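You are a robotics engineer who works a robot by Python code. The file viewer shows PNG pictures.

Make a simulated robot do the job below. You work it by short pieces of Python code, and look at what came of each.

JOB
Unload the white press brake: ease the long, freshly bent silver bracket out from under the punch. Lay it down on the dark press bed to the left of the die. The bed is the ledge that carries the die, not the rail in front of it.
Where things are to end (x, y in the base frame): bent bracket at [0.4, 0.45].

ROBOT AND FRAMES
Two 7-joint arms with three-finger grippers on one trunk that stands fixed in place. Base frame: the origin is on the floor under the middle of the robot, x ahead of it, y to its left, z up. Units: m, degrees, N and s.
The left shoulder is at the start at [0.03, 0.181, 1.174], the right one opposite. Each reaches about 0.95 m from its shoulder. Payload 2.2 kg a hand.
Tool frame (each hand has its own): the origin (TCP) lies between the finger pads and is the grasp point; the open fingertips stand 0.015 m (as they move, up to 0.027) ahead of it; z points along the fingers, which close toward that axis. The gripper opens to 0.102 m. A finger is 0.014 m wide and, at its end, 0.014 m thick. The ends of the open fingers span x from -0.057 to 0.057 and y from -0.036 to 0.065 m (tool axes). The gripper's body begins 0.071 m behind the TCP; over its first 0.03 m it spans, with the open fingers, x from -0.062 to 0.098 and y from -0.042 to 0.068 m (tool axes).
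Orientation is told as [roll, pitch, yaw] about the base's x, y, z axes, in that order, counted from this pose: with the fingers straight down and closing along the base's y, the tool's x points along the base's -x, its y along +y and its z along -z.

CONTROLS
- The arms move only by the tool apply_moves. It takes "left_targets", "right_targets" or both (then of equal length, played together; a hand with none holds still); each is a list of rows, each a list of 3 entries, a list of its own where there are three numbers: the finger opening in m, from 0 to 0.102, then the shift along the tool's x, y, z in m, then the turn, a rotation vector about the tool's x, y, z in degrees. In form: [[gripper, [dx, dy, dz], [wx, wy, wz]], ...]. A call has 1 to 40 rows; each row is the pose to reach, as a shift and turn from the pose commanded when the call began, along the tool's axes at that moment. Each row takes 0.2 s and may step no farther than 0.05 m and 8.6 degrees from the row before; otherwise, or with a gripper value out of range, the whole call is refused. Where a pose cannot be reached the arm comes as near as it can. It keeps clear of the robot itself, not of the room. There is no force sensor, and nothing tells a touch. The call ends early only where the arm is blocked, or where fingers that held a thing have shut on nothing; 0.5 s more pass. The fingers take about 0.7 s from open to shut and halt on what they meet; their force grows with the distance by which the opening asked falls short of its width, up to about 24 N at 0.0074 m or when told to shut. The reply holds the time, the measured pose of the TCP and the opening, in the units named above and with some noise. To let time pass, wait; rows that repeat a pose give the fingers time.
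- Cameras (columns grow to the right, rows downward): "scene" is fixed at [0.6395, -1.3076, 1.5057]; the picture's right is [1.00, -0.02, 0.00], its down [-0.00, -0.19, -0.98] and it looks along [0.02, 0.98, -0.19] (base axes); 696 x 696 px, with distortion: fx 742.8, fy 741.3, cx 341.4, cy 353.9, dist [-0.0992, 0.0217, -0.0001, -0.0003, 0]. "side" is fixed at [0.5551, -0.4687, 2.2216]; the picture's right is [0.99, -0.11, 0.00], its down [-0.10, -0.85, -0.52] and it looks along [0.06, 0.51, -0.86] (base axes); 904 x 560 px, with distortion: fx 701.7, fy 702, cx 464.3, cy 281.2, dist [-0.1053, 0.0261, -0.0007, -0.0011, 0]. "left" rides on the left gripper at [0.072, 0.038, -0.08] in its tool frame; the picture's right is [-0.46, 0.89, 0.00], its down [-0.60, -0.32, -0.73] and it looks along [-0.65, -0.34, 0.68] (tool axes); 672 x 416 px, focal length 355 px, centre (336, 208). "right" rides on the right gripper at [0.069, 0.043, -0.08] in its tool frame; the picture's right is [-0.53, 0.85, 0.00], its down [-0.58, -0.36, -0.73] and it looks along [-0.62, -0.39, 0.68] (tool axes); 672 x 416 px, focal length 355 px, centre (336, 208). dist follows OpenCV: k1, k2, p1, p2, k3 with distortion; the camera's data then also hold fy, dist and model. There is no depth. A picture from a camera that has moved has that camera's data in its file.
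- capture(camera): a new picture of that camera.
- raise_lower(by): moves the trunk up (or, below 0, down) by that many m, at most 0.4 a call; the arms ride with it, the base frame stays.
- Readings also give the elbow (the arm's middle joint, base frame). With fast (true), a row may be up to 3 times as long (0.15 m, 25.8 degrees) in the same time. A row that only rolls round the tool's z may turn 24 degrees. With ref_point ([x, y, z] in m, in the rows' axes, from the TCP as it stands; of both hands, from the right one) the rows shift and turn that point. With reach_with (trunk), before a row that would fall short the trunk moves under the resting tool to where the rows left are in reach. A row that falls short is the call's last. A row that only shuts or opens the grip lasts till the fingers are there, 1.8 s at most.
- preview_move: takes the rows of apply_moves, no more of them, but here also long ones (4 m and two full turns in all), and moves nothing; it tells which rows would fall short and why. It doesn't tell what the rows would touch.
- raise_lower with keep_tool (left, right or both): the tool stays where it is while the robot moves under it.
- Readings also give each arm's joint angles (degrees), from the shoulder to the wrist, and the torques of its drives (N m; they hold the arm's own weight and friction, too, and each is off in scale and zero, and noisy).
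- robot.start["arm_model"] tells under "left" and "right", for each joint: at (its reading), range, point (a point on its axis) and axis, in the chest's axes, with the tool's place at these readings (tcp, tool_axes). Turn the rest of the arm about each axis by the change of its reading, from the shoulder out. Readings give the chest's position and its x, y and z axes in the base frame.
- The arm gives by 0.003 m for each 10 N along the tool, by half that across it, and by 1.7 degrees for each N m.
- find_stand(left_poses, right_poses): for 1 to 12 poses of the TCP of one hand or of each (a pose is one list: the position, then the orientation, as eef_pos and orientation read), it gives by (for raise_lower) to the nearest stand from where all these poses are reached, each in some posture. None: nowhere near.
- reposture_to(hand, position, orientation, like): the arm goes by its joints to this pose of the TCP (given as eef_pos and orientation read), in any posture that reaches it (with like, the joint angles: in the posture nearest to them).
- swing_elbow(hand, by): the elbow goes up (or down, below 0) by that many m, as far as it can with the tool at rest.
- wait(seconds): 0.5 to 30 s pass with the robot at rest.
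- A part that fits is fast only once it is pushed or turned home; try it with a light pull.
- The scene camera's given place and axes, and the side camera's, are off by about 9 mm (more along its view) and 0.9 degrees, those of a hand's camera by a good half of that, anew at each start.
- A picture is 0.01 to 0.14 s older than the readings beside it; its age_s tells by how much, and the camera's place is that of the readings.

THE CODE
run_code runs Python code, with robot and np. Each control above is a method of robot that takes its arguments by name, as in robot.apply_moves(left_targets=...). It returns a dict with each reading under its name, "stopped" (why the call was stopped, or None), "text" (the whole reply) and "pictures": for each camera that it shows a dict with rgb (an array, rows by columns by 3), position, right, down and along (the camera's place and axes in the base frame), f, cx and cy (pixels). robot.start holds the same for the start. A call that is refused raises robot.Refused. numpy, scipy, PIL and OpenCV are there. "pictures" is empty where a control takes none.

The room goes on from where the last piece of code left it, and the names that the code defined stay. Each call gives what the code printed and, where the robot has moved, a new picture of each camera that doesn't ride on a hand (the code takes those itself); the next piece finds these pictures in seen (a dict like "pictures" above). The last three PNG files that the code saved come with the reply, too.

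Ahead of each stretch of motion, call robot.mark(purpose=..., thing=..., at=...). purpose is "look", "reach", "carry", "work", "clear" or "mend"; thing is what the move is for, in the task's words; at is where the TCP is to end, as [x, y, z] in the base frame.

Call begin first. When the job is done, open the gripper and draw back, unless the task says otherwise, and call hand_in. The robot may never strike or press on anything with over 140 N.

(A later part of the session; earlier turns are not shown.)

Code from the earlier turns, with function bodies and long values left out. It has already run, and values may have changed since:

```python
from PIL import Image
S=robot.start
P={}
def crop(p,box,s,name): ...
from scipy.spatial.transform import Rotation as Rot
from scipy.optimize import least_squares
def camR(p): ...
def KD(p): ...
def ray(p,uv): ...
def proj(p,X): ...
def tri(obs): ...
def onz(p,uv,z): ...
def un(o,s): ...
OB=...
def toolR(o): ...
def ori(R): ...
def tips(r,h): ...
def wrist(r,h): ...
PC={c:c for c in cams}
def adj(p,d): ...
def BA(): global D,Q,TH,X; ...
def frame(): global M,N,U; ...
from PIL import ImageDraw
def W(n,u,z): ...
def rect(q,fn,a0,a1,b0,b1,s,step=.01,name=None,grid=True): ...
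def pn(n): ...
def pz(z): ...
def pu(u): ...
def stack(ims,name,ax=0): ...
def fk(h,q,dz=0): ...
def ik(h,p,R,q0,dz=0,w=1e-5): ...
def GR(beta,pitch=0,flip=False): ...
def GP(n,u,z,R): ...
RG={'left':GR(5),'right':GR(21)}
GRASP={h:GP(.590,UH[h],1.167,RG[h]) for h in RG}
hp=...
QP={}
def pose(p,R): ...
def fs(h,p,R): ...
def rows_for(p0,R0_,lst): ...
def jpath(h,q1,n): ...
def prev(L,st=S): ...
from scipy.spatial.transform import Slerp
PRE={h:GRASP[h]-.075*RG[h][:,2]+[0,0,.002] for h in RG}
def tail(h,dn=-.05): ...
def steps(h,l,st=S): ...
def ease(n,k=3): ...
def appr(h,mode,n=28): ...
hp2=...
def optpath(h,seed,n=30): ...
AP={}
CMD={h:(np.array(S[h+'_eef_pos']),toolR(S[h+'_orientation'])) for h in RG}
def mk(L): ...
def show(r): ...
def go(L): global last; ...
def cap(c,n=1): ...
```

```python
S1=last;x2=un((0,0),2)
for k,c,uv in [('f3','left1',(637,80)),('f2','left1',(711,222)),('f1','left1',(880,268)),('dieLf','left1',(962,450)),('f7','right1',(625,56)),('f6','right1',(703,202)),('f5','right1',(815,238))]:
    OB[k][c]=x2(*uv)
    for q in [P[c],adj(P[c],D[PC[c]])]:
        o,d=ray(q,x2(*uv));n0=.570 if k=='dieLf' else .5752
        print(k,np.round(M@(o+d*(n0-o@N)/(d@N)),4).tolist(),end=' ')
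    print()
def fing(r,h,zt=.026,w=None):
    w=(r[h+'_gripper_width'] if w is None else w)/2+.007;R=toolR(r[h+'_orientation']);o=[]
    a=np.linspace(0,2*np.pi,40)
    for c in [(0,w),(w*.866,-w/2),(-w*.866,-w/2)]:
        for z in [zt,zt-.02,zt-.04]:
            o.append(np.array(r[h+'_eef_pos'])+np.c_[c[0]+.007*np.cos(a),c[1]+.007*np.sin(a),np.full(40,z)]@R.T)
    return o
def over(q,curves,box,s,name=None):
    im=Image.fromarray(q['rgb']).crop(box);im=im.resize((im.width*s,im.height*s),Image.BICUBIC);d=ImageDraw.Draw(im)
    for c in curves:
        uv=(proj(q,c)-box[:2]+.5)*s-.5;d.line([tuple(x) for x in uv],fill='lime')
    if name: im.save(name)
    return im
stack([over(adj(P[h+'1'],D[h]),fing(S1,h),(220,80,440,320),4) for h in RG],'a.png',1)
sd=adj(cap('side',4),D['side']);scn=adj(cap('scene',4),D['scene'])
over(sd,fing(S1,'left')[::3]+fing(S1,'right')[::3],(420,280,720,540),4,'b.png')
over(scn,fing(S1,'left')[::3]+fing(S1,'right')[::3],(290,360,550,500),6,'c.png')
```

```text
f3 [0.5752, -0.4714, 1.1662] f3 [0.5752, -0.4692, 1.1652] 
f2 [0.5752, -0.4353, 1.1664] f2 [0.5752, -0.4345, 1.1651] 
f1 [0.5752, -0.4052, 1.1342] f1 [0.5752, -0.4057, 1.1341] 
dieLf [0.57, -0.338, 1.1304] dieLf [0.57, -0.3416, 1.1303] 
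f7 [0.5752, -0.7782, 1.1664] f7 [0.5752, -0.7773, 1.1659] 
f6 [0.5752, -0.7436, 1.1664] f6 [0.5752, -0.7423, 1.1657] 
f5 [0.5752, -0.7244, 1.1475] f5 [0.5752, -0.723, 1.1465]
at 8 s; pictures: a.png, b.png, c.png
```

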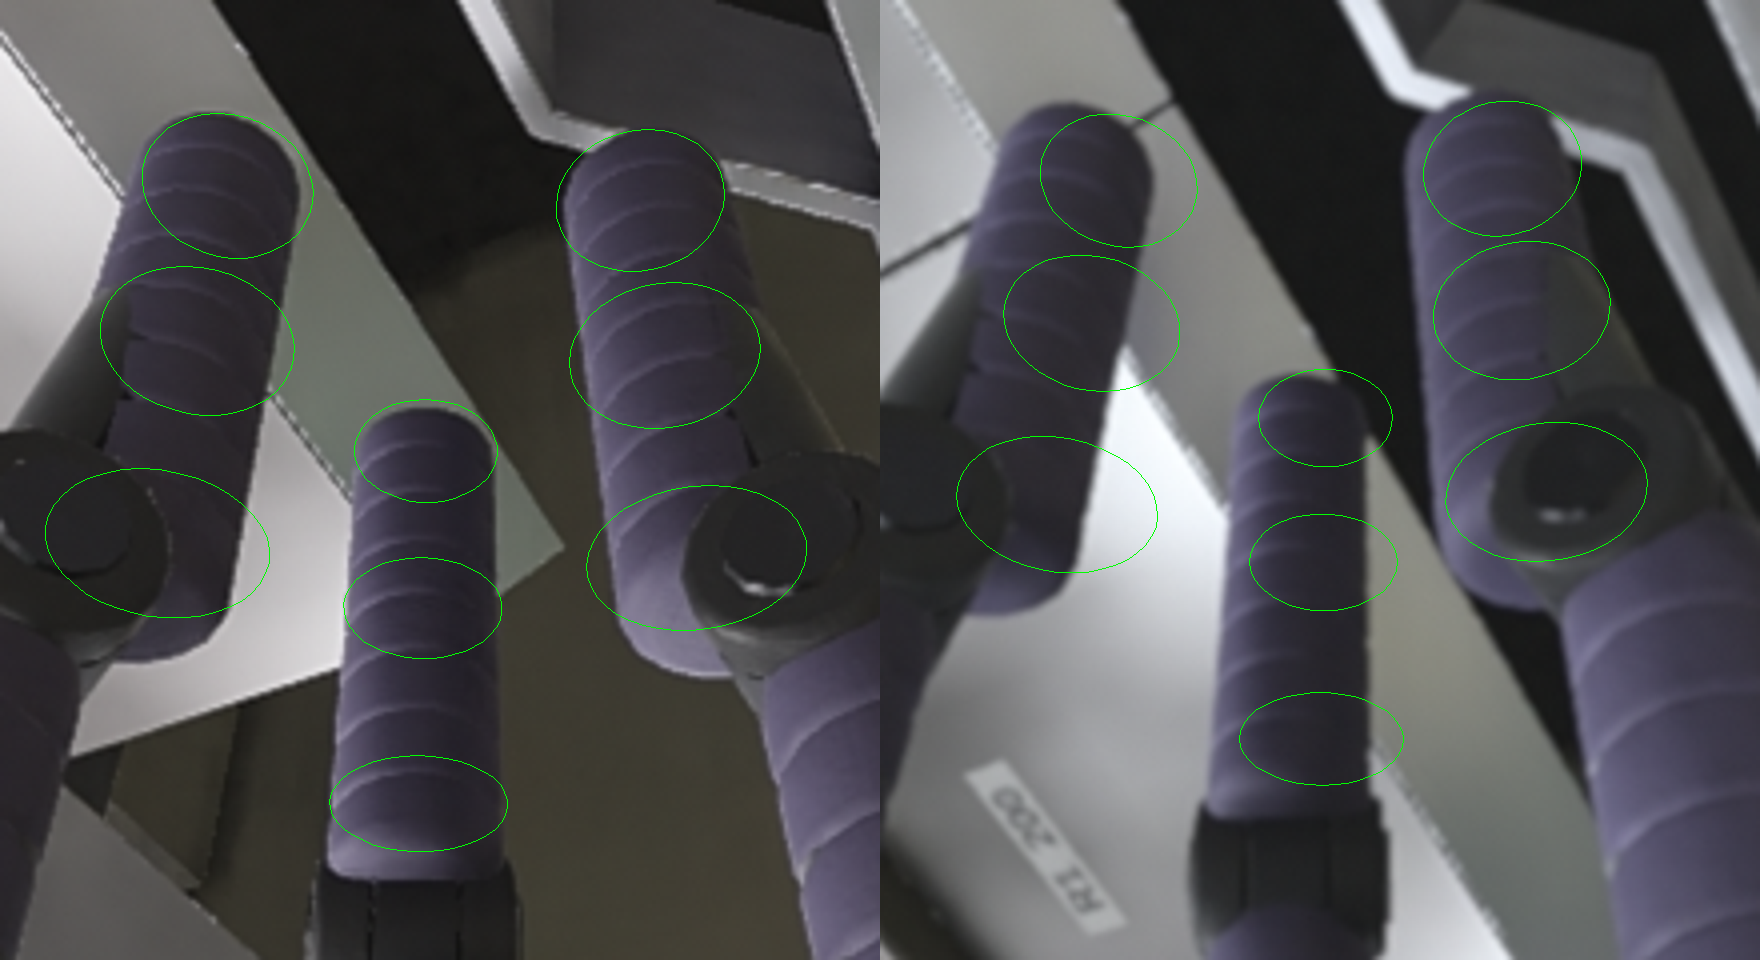

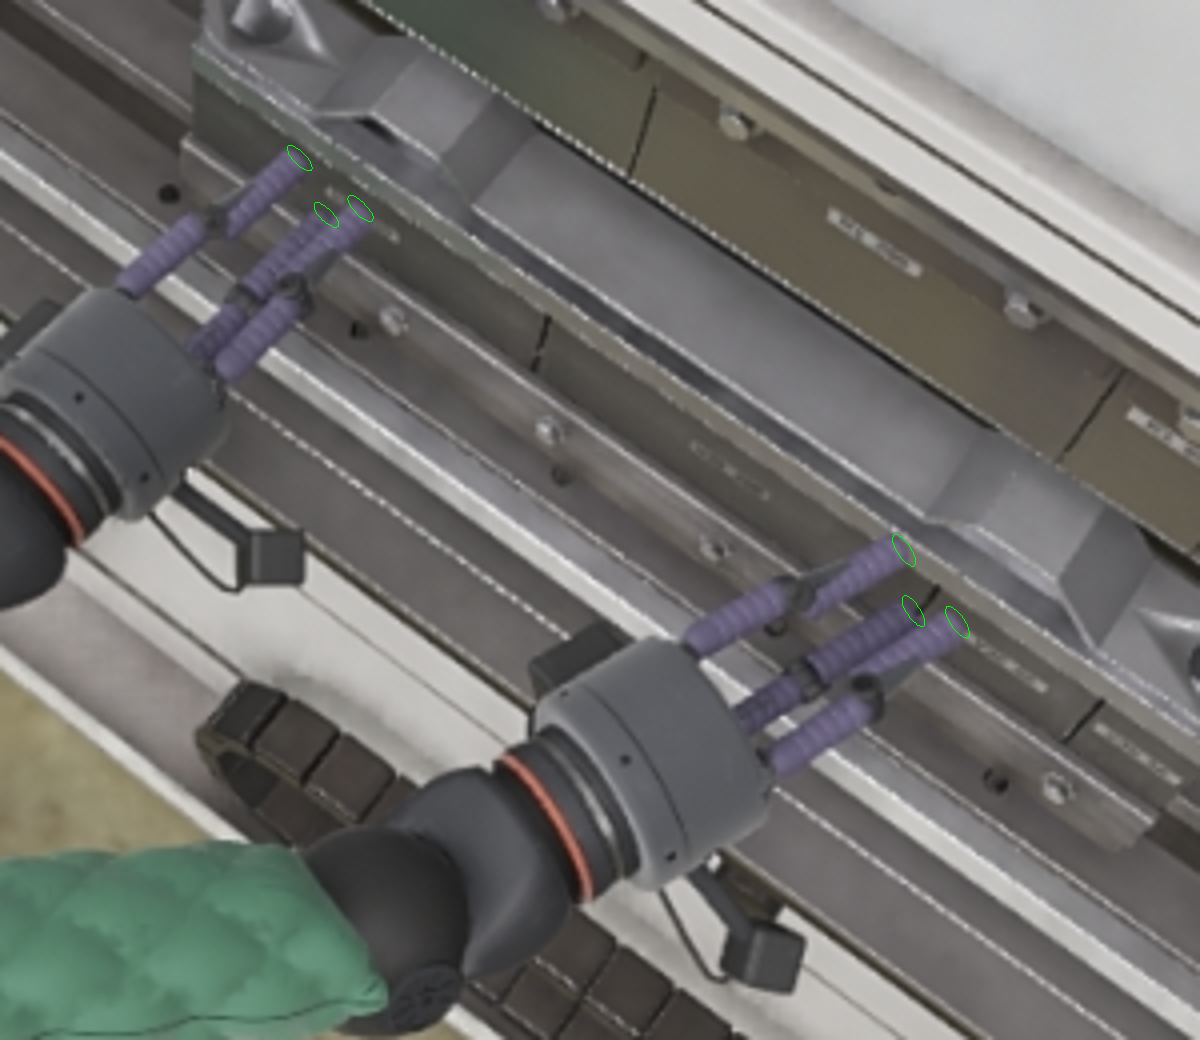

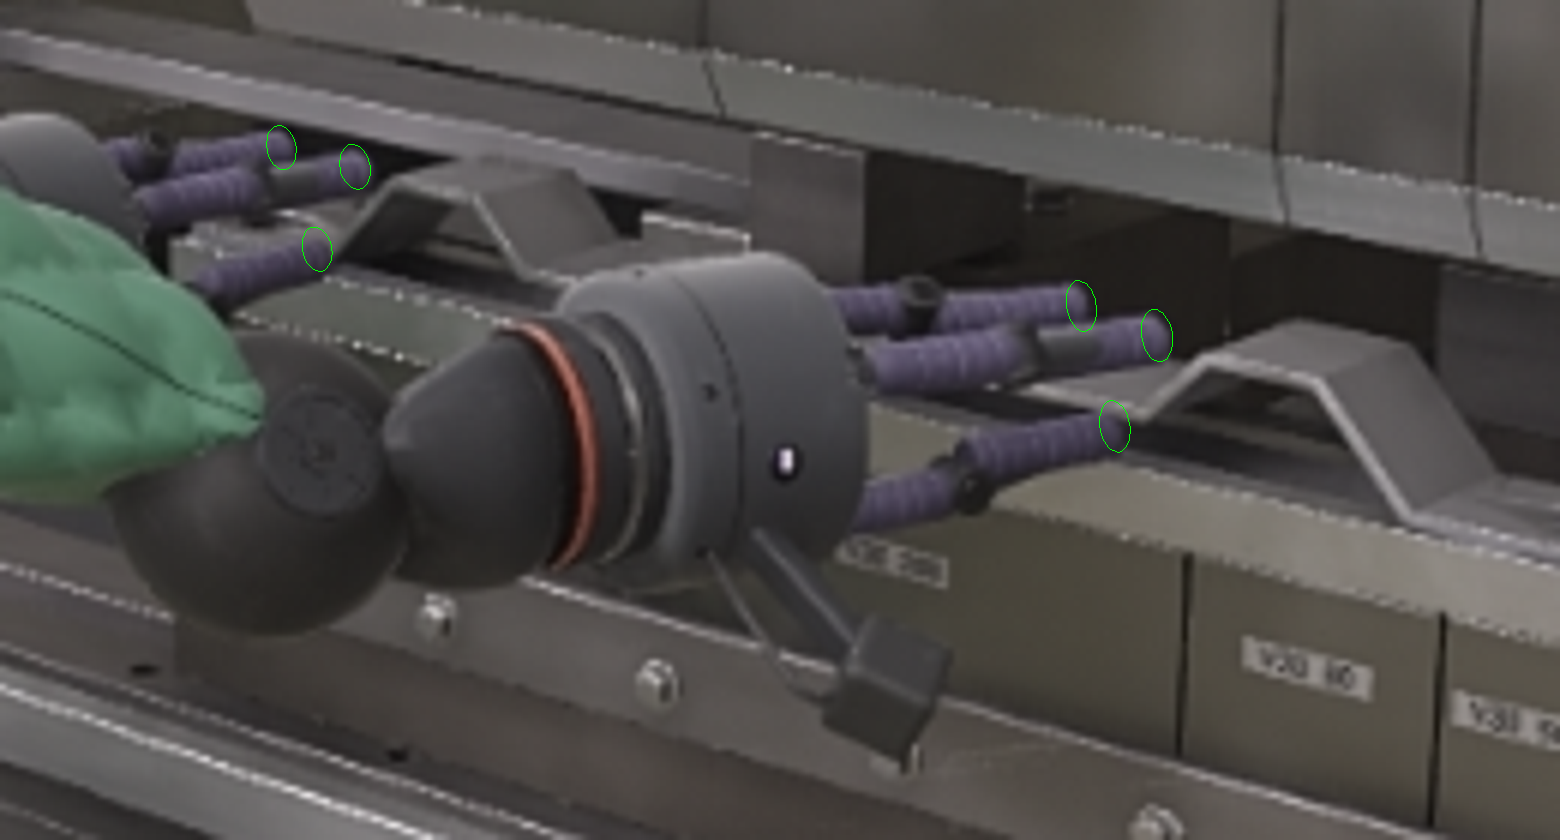

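```python
r=robot.capture(camera='left');print(r.keys())
def meas(n=8):
    rs=[robot.capture(camera='left') for i in range(n)]
    if 'left_eef_pos' not in rs[0]: rs=[last]
    o={}
    for h in RG:
        for k in ['_eef_pos','_orientation','_gripper_width']: o[h+k]=np.mean([x[h+k] for x in rs],0)
        print(h,np.round(M@o[h+'_eef_pos'],4).tolist(),o[h+'_orientation'],round(o[h+'_gripper_width'],4),np.std([x[h+'_eef_pos'] for x in rs],0)*1000)
    return o
m=meas()
for h in RG: CMD[h]=(m[h+'_eef_pos'].copy(),RG[h].copy())
GRASP={'left':GP(.592,-.4525,1.168,RG['left']),'right':GP(.592,-.757,1.168,RG['right'])}
L={h:[(.028,CMD[h][0]+(GRASP[h]-CMD[h][0])*t,RG[h]) for t in ease(8)] for h in RG}
t=robot.preview_move(**mk({h:L[h]+tail(h) for h in L}))['text'];print(t)
if 'every row' in t:
    r=go(L)
    stack([cap(h)['rgb'] for h in RG],'a.png',1)
    crop(cap('side',3),(440,240,760,520),4,'b.png');crop(cap('scene',3),(300,360,590,500),5,'c.png')
```

```text
dict_keys(['stopped', 'text', 'taken', 'pictures'])
left [0.5033, -0.4433, 1.1711] [-89.9  -0.2 130. ] 0.0255 [0. 0. 0.]
right [0.51, -0.727, 1.1716] [-90.2   0.2 114. ] 0.0256 [0. 0. 0.]
every row is in reach
stopped None
time: 10.5
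left_eef_pos: [0.7326, 0.0904, 1.1676]
left_orientation: [-89.9, -0.2, 130.0]
left_gripper_width: 0.0255
left_joint angles: [-23.0, 39.0, 38.2, 61.2, 59.7, -81.6, 38.3]
left_joint torques: [-8.78, -22.87, -15.57, -7.57, -1.14, -1.11, -0.01]
left_elbow: [0.3131, 0.119, 1.3554]
right_eef_pos: [0.9442, -0.1209, 1.1684]
right_orientation: [-90.2, 0.2, 114.0]
right_gripper_width: 0.0256
right_joint angles: [2.5, 65.2, 11.6, 32.0, -68.9, -26.9, -45.6]
right_joint torques: [-9.75, -28.73, -16.75, -9.95, 0.48, -1.08, -0.07]
right_elbow: [0.3942, -0.225, 1.2487]
left joints allow a turn about the tool's z of: [210.0, -140.0]
right joints allow a turn about the tool's z of: [220.0, -150.0]
trunk travel left (down, up): [-0.258, 0.282]
chest position: [0.0058, -0.0002, 1.172]
chest axes: [[1.0, 0.0, -0.0044], [0.0, 1.0, 0.0007], [0.0044, -0.0007, 1.0]]
left nuz [0.5823, -0.4536, 1.1676] cmd [0.582, -0.4516, 1.168] rot err nuz [0.208 0.082 0.049]
right nuz [0.5828, -0.7526, 1.1684] cmd [0.5827, -0.7534, 1.168] rot err nuz [-0.258 -0.115  0.05 ]
at 11 s; pictures: scene, side, a.png, b.png, c.png
```

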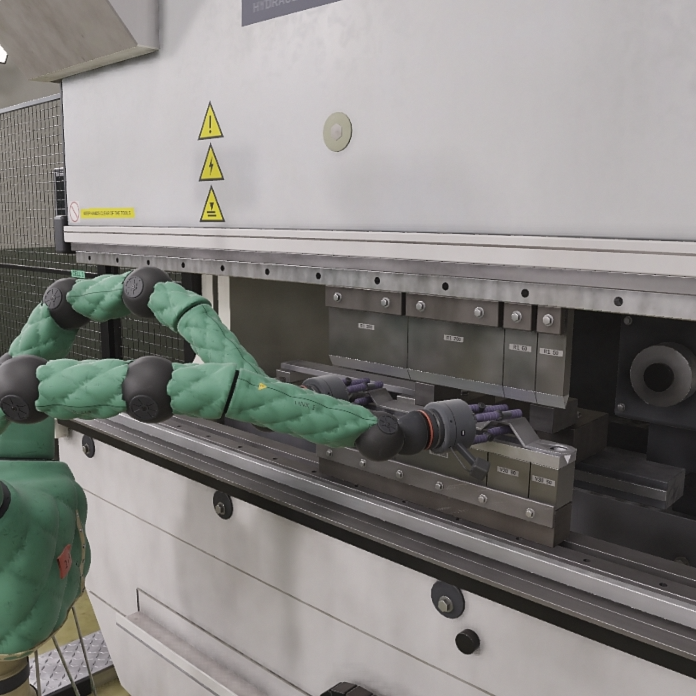

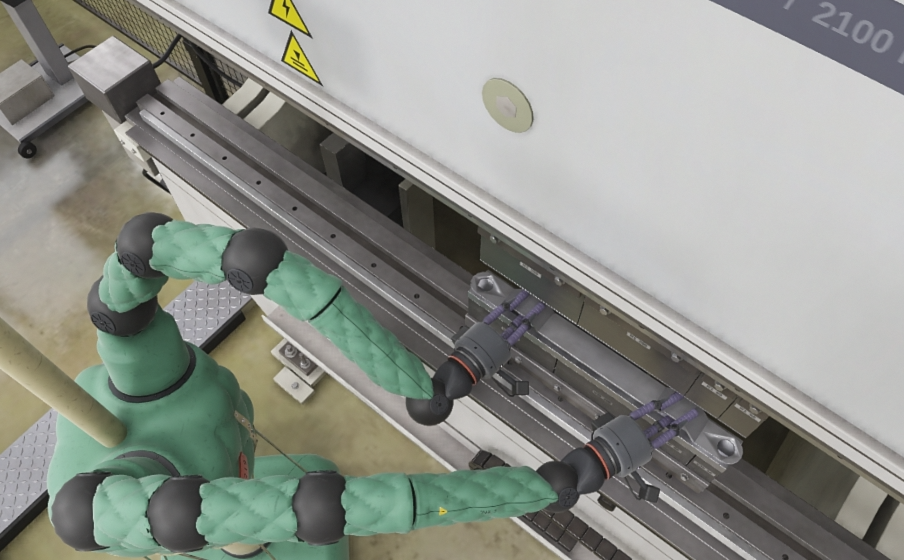

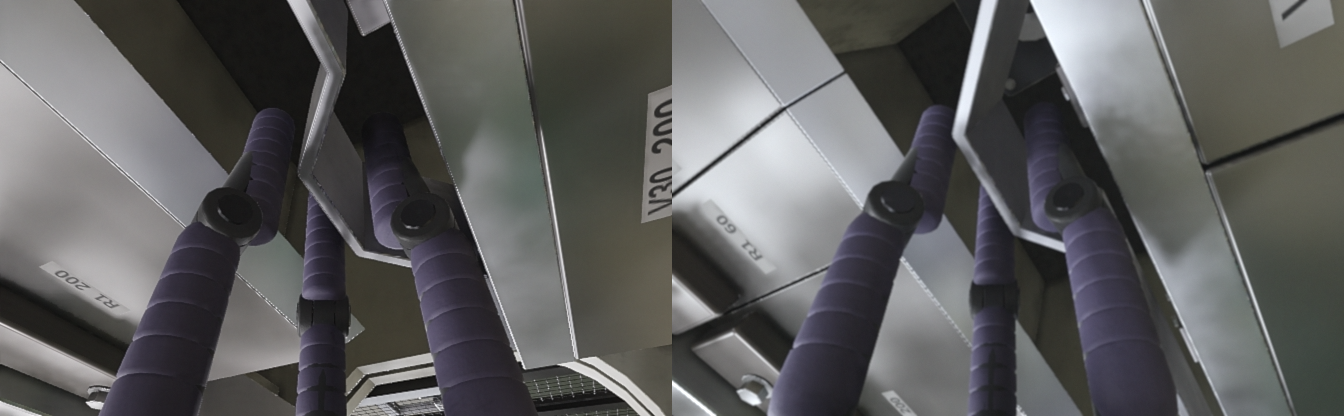

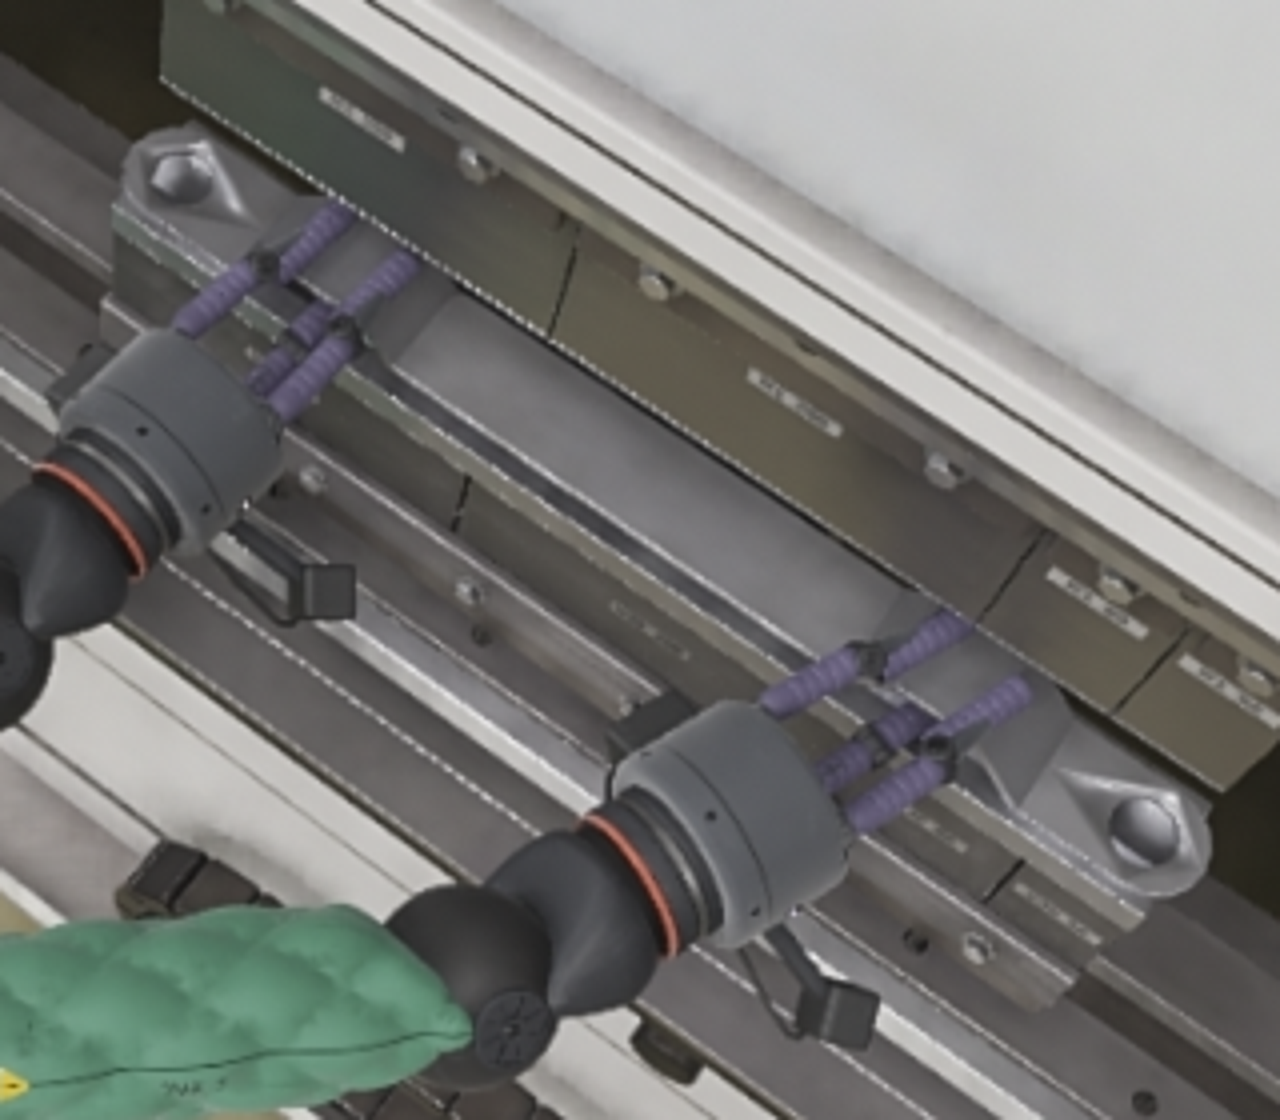

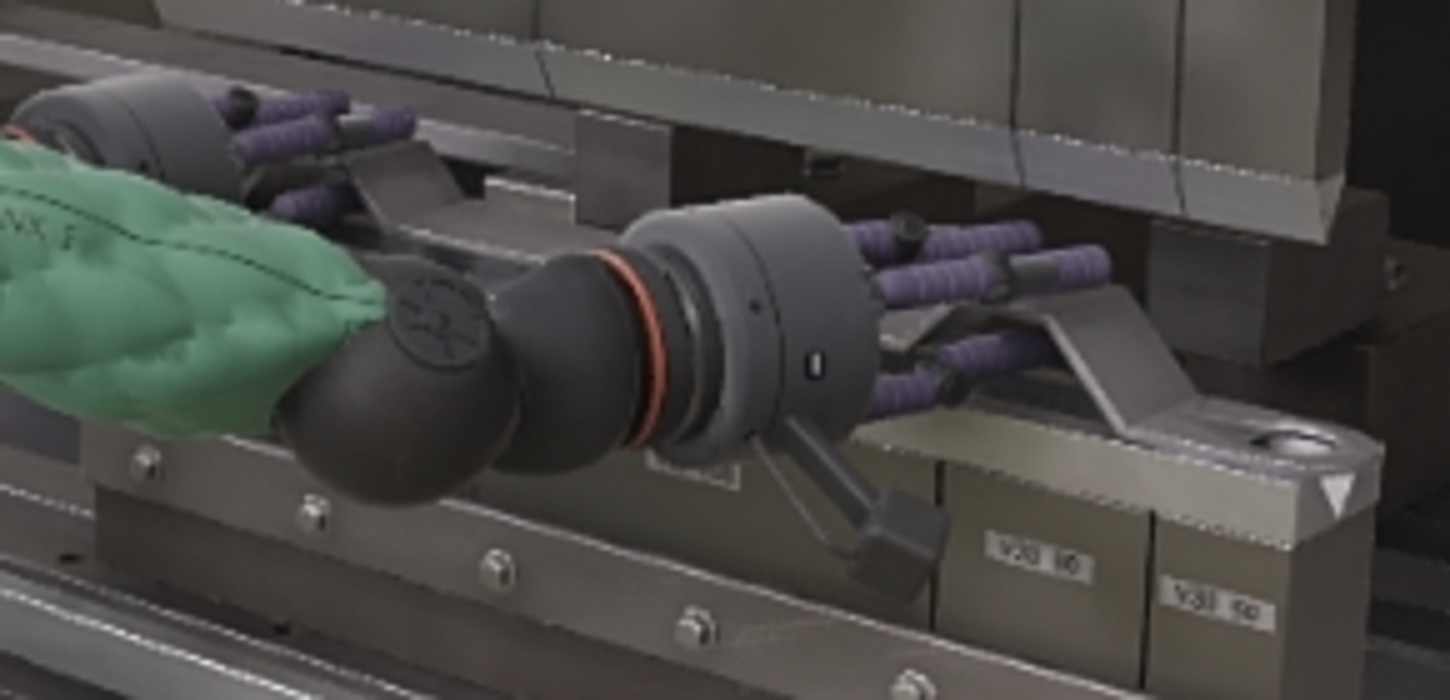

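```python
r=go({h:[(0.,CMD[h][0],RG[h])] for h in RG})
def views(b1=(440,240,760,520),b2=(300,360,590,500)):
    stack([cap(h)['rgb'] for h in RG],'a.png',1)
    crop(cap('side',3),b1,4,'b.png');crop(cap('scene',3),b2,5,'c.png')
views()
```

```text
stopped None
time: 11.5
left_eef_pos: [0.7311, 0.0914, 1.1682]
left_orientation: [-90.3, 0.0, 129.9]
left_gripper_width: 0.0072
left_joint angles: [-23.0, 38.9, 38.4, 61.2, 59.4, -81.9, 38.8]
left_joint torques: [-8.04, -22.56, -16.51, -8.63, -1.37, -0.91, 0.02]
left_elbow: [0.3149, 0.1194, 1.3541]
right_eef_pos: [0.9436, -0.1208, 1.1671]
right_orientation: [-90.0, 0.0, 113.9]
right_gripper_width: 0.0067
right_joint angles: [2.5, 65.0, 11.7, 32.2, -68.9, -26.9, -45.6]
right_joint torques: [-10.91, -29.38, -17.77, -11.51, 0.64, -1.24, -0.06]
right_elbow: [0.3918, -0.2227, 1.2489]
left joints allow a turn about the tool's z of: [210.0, -140.0]
right joints allow a turn about the tool's z of: [220.0, -150.0]
trunk travel left (down, up): [-0.258, 0.282]
chest position: [0.0046, -0.0013, 1.1725]
chest axes: [[1.0, 0.0, -0.0046], [0.0, 1.0, 0.0007], [0.0046, -0.0007, 1.0]]
left nuz [0.582, -0.4518, 1.1682] cmd [0.582, -0.4516, 1.168] rot err nuz [-0.026 -0.299 -0.051]
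right nuz [0.5825, -0.7521, 1.1671] cmd [0.5827, -0.7534, 1.168] rot err nuz [ 0.     0.    -0.051]
at 12 s; pictures: scene, side, a.png, b.png, c.png
```

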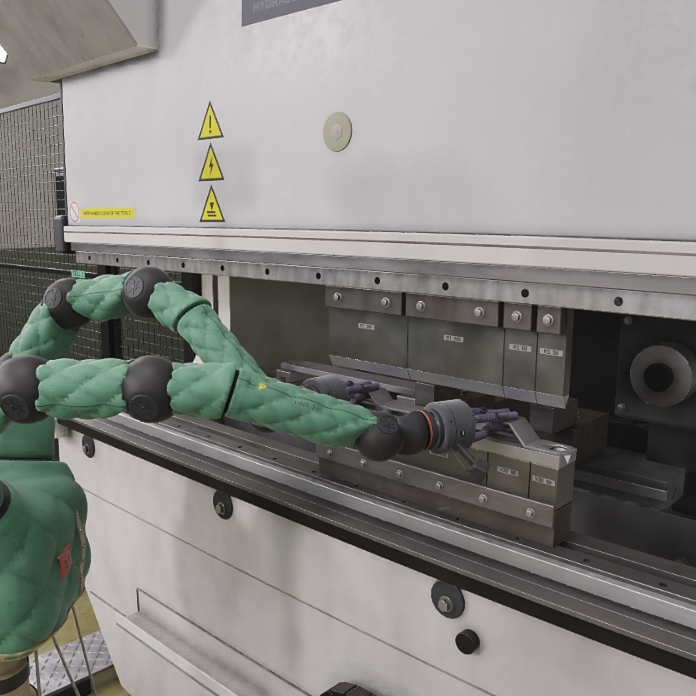

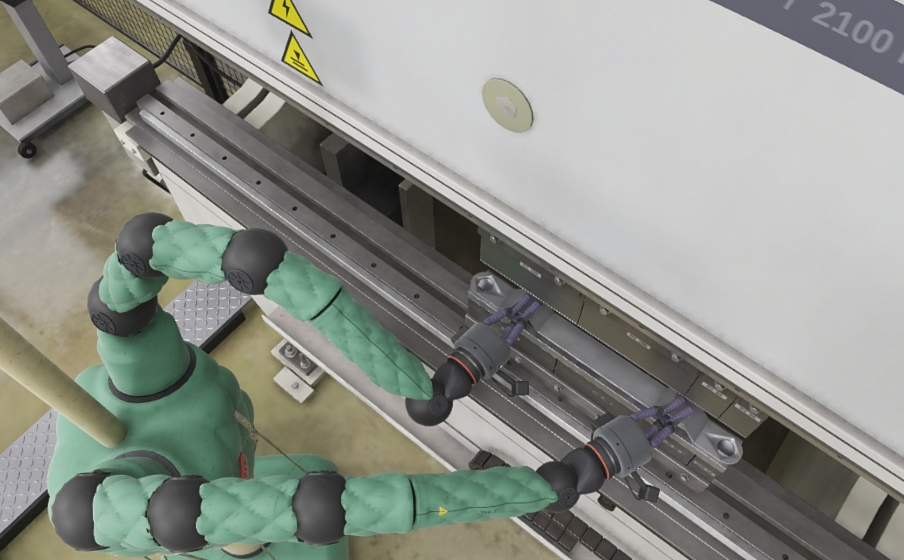

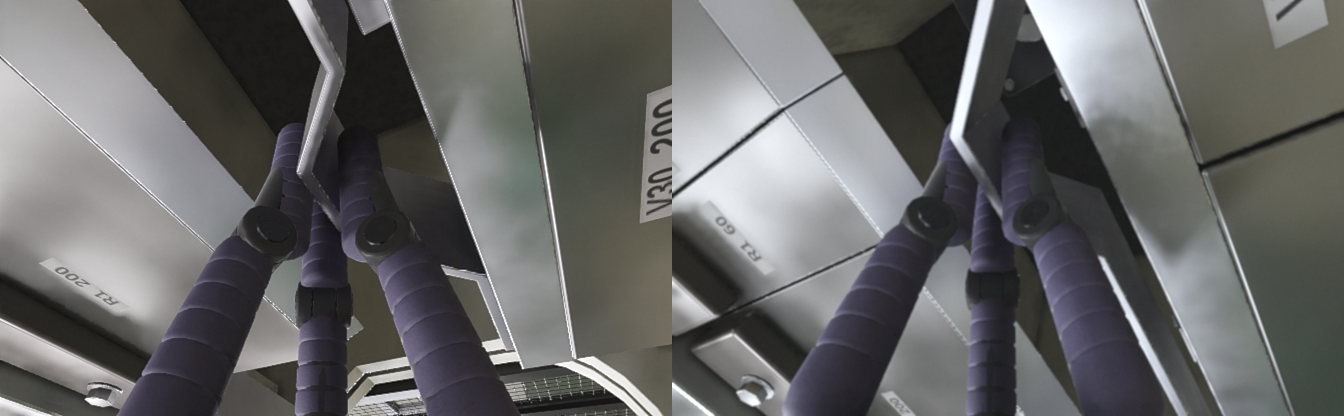

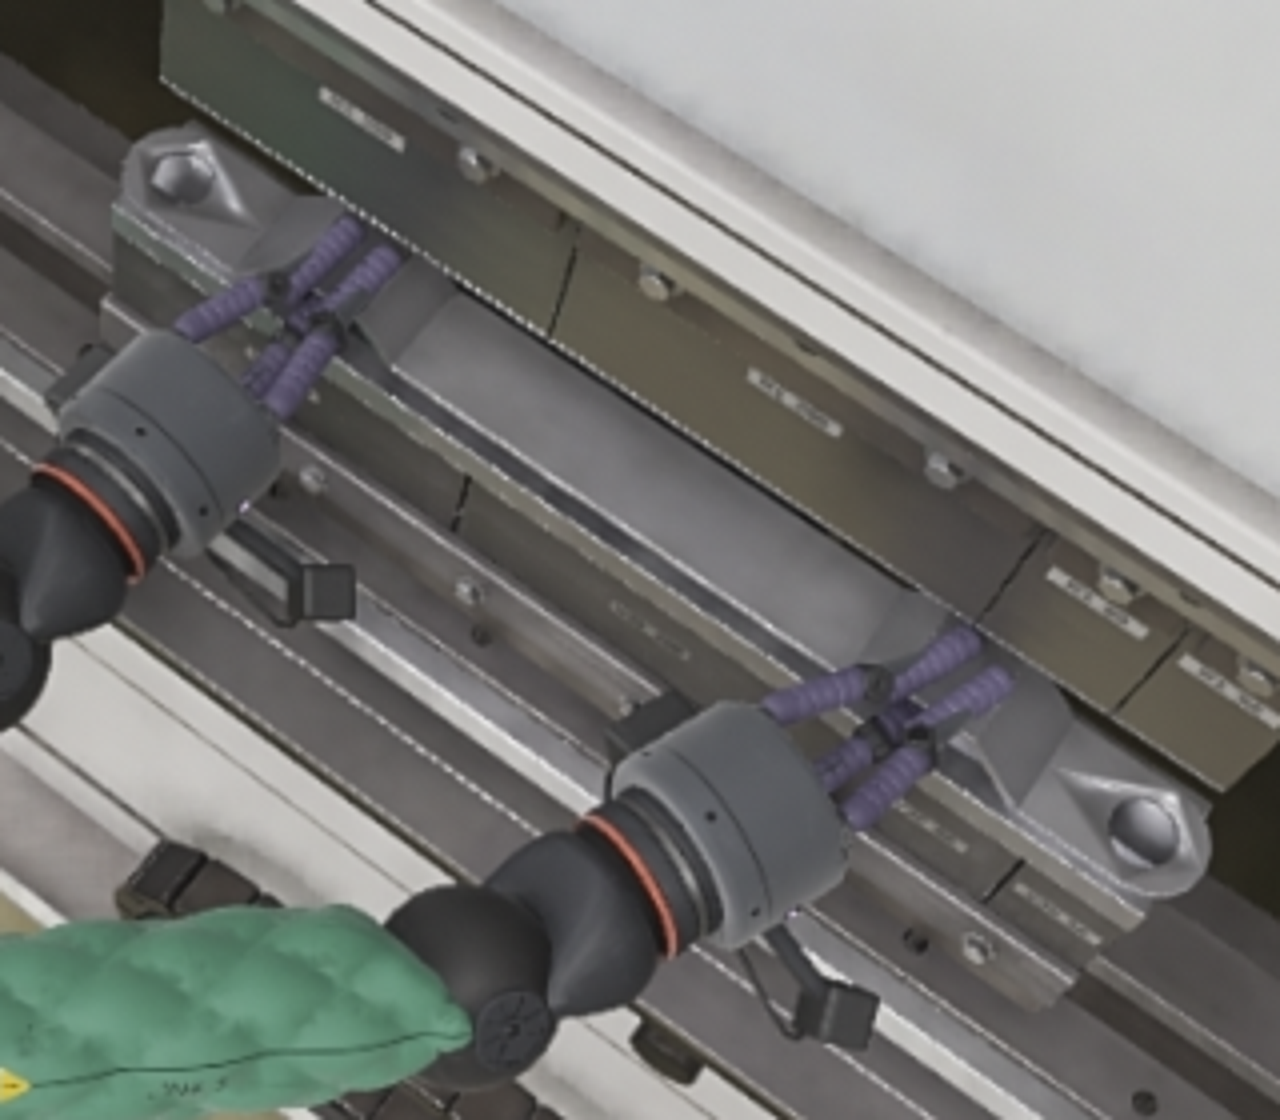

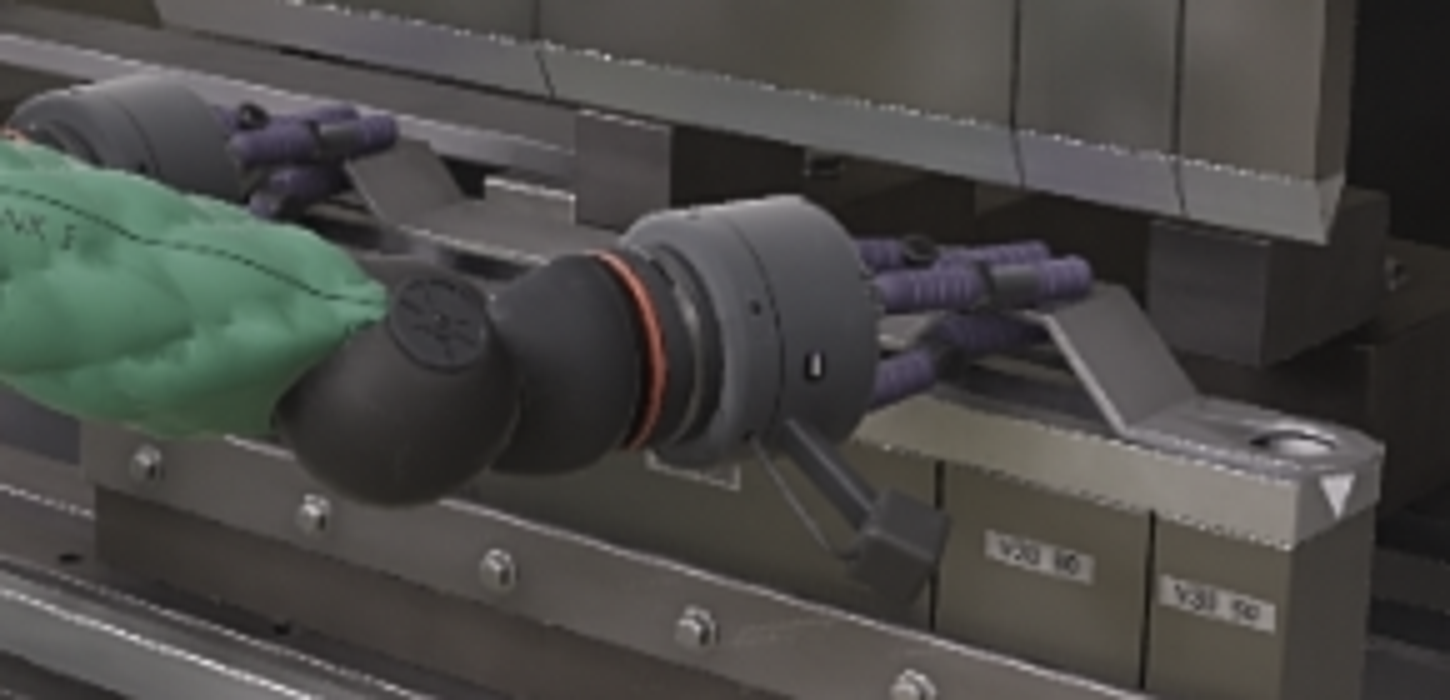

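```python
from scipy.interpolate import PchipInterpolator
def curve(wp,n,k=3,wt=None):
    wp=np.array(wp,float);d=np.linalg.norm(np.diff(wp,axis=0),axis=1)*(1 if wt is None else np.array(wt));s=np.r_[0,np.cumsum(d)]
    return PchipInterpolator(s/s[-1],wp)(ease(n,k))
def both(ds,g=0.): return {h:[(g,GRASP[h]+W(*d),RG[h]) for d in ds] for h in RG}
ds=curve([(0,0,0),(-.001,0,.006),(-.012,.001,.009),(-.035,.008,.013),(-.052,.03,.015)],11,wt=[2,1.3,1,1]);print(ds)
robot.mark(purpose='carry',thing='bent bracket',at=[float(x) for x in GRASP['left']+W(0,.640,-.154)])
r=go(both(ds));views((400,240,720,520),(270,360,560,500))
```

```text
[[-0.     0.     0.002]
 [-0.001  0.     0.005]
 [-0.004  0.     0.007]
 [-0.011  0.001  0.009]
 [-0.02   0.002  0.011]
 [-0.029  0.005  0.012]
 [-0.036  0.009  0.013]
 [-0.042  0.014  0.014]
 [-0.048  0.021  0.015]
 [-0.051  0.027  0.015]
 [-0.052  0.03   0.015]]
stopped None
time: 14.3
left_eef_pos: [0.6735, 0.0746, 1.1821]
left_orientation: [-90.1, 0.0, 130.0]
left_gripper_width: 0.0072
left_joint angles: [-27.6, 30.4, 42.9, 69.9, 62.9, -86.6, 41.4]
left_joint torques: [-8.99, -23.04, -17.55, -9.42, -2.65, -1.17, 0.09]
left_elbow: [0.2843, 0.1166, 1.385]
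right_eef_pos: [0.8865, -0.1373, 1.1818]
right_orientation: [-90.0, -0.2, 113.6]
right_gripper_width: 0.0067
right_joint angles: [3.5, 43.1, 29.5, 45.2, -55.5, -31.7, -61.2]
right_joint torques: [-12.3, -29.05, -18.46, -10.91, 0.21, -2.5, -0.12]
right_elbow: [0.3481, -0.2535, 1.3136]
left joints allow a turn about the tool's z of: [210.0, -140.0]
right joints allow a turn about the tool's z of: [240.0, -140.0]
trunk travel left (down, up): [-0.258, 0.282]
chest position: [0.0049, -0.0015, 1.1725]
chest axes: [[1.0, 0.0, -0.0049], [0.0, 1.0, 0.0008], [0.0049, -0.0008, 1.0]]
left nuz [0.5294, -0.423, 1.1821] cmd [0.53, -0.4216, 1.183] rot err nuz [-0.009 -0.1    0.049]
right nuz [0.5304, -0.7235, 1.1818] cmd [0.5307, -0.7234, 1.183] rot err nuz [ 0.186 -0.072 -0.351]
at 14 s; pictures: scene, side, a.png, b.png, c.png
```

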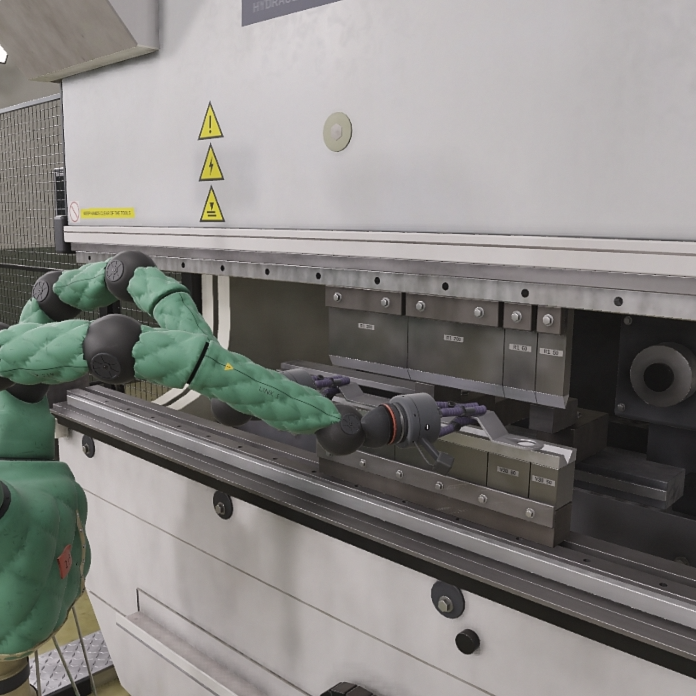

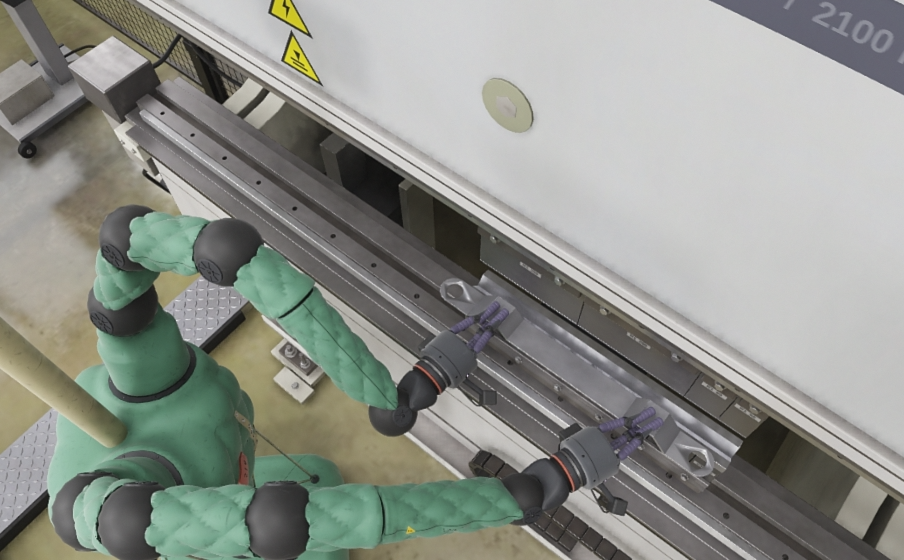

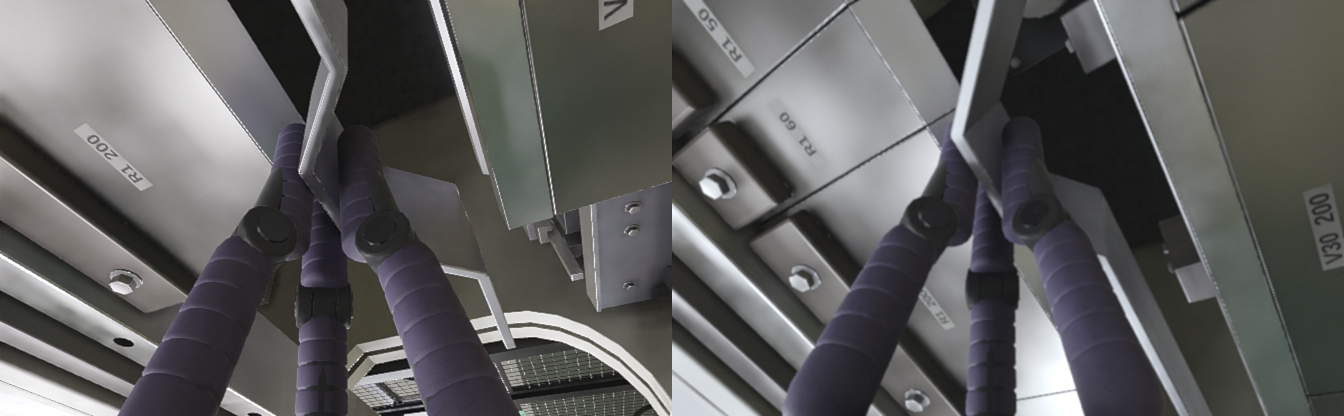

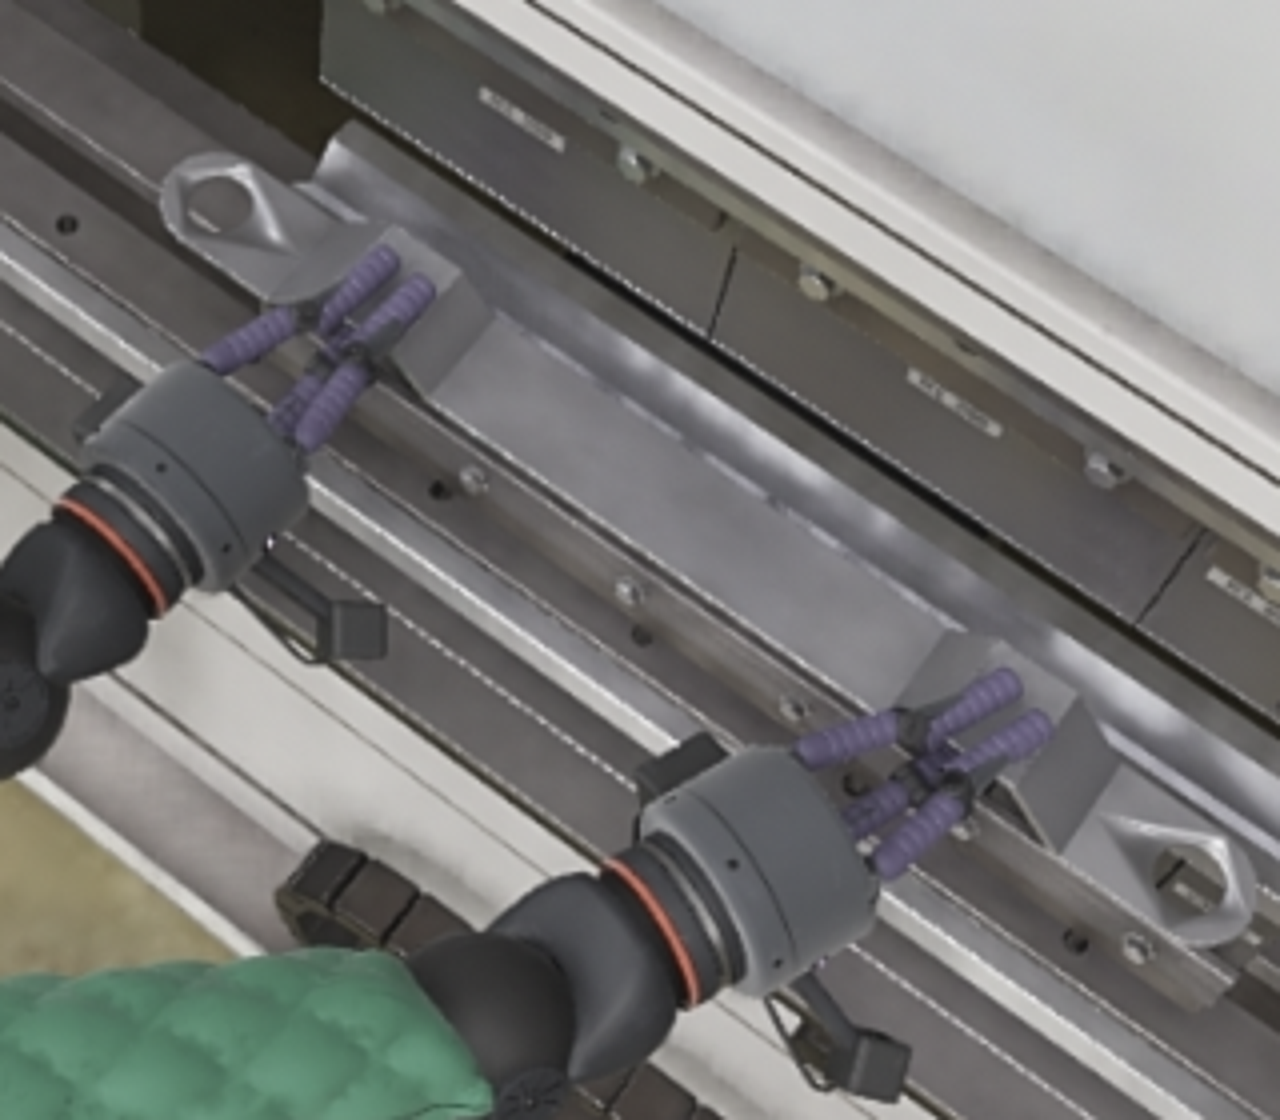

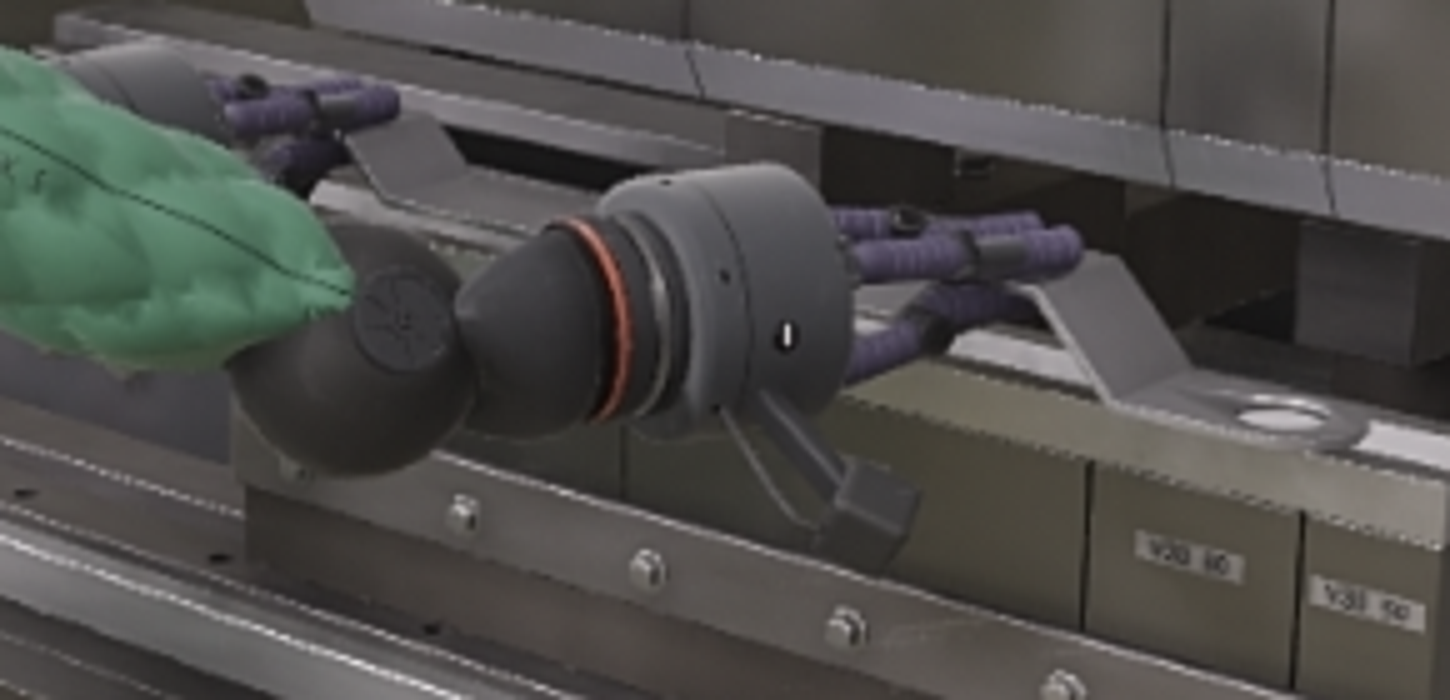

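```python
wp=[(-.052,.03,.015),(-.052,.2,.016),(-.048,.38,.016),(-.040,.5,.015),(-.036,.555,.012),(-.022,.61,-.02),(-.004,.636,-.085),(0,.640,-.138)]
ds=curve(wp,40,wt=[.8,.9,1.25,1.4,1.35,1.2,1.3]);print(ds[::2])
t1=robot.preview_move(**mk(both(ds)))['text'];t2=robot.preview_move(**mk(both(ds+[-.015,0,0])))['text'];print(t1,'|',t2)
if 'every row' in t1 and 'every row' in t2:
    r=go(both(ds));views((170,100,490,380),(90,340,380,520))
```

```text
[[-0.052  0.039  0.015]
 [-0.052  0.083  0.015]
 [-0.052  0.134  0.016]
 [-0.052  0.183  0.016]
 [-0.052  0.231  0.016]
 [-0.051  0.278  0.016]
 [-0.05   0.324  0.016]
 [-0.048  0.366  0.016]
 [-0.047  0.403  0.016]
 [-0.045  0.437  0.016]
 [-0.042  0.468  0.015]
 [-0.04   0.498  0.015]
 [-0.038  0.528  0.014]
 [-0.036  0.556  0.012]
 [-0.031  0.584  0.002]
 [-0.023  0.607 -0.017]
 [-0.014  0.623 -0.043]
 [-0.005  0.634 -0.076]
 [-0.002  0.638 -0.107]
 [-0.     0.64  -0.133]]
every row is in reach | every row is in reach
stopped None
time: 22.8
left_eef_pos: [0.2803, 0.5473, 1.0288]
left_orientation: [-89.8, 0.1, 130.4]
left_gripper_width: 0.0072
left_joint angles: [73.7, -16.6, 70.9, 108.2, -34.1, -88.4, 84.4]
left_joint torques: [-3.16, -13.26, -12.33, -3.13, -0.63, -2.83, 0.1]
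left_elbow: [0.0653, 0.3761, 1.3774]
right_eef_pos: [0.49, 0.3346, 1.0283]
right_orientation: [-90.1, 0.1, 114.0]
right_gripper_width: 0.0067
right_joint angles: [-54.0, 41.2, 69.5, 51.7, 33.7, -67.4, -118.1]
right_joint torques: [-5.23, -23.47, -16.67, -9.8, -1.68, -1.84, -0.13]
right_elbow: [0.194, 0.0214, 1.2921]
left joints allow a turn about the tool's z of: [260.0, -90.0]
right joints allow a turn about the tool's z of: [290.0, -50.0]
trunk travel left (down, up): [-0.258, 0.282]
chest position: [0.0016, 0.0043, 1.1745]
chest axes: [[1.0, 0.0, -0.0021], [0.0, 1.0, -0.003], [0.0021, 0.003, 1.0]]
left nuz [0.585, 0.1893, 1.0288] cmd [0.582, 0.1884, 1.03] rot err nuz [-0.083  0.208  0.449]
right nuz [0.5832, -0.1094, 1.0283] cmd [0.5827, -0.1134, 1.03] rot err nuz [-0.129 -0.058  0.049]
at 23 s; pictures: scene, side, a.png, b.png, c.png
```

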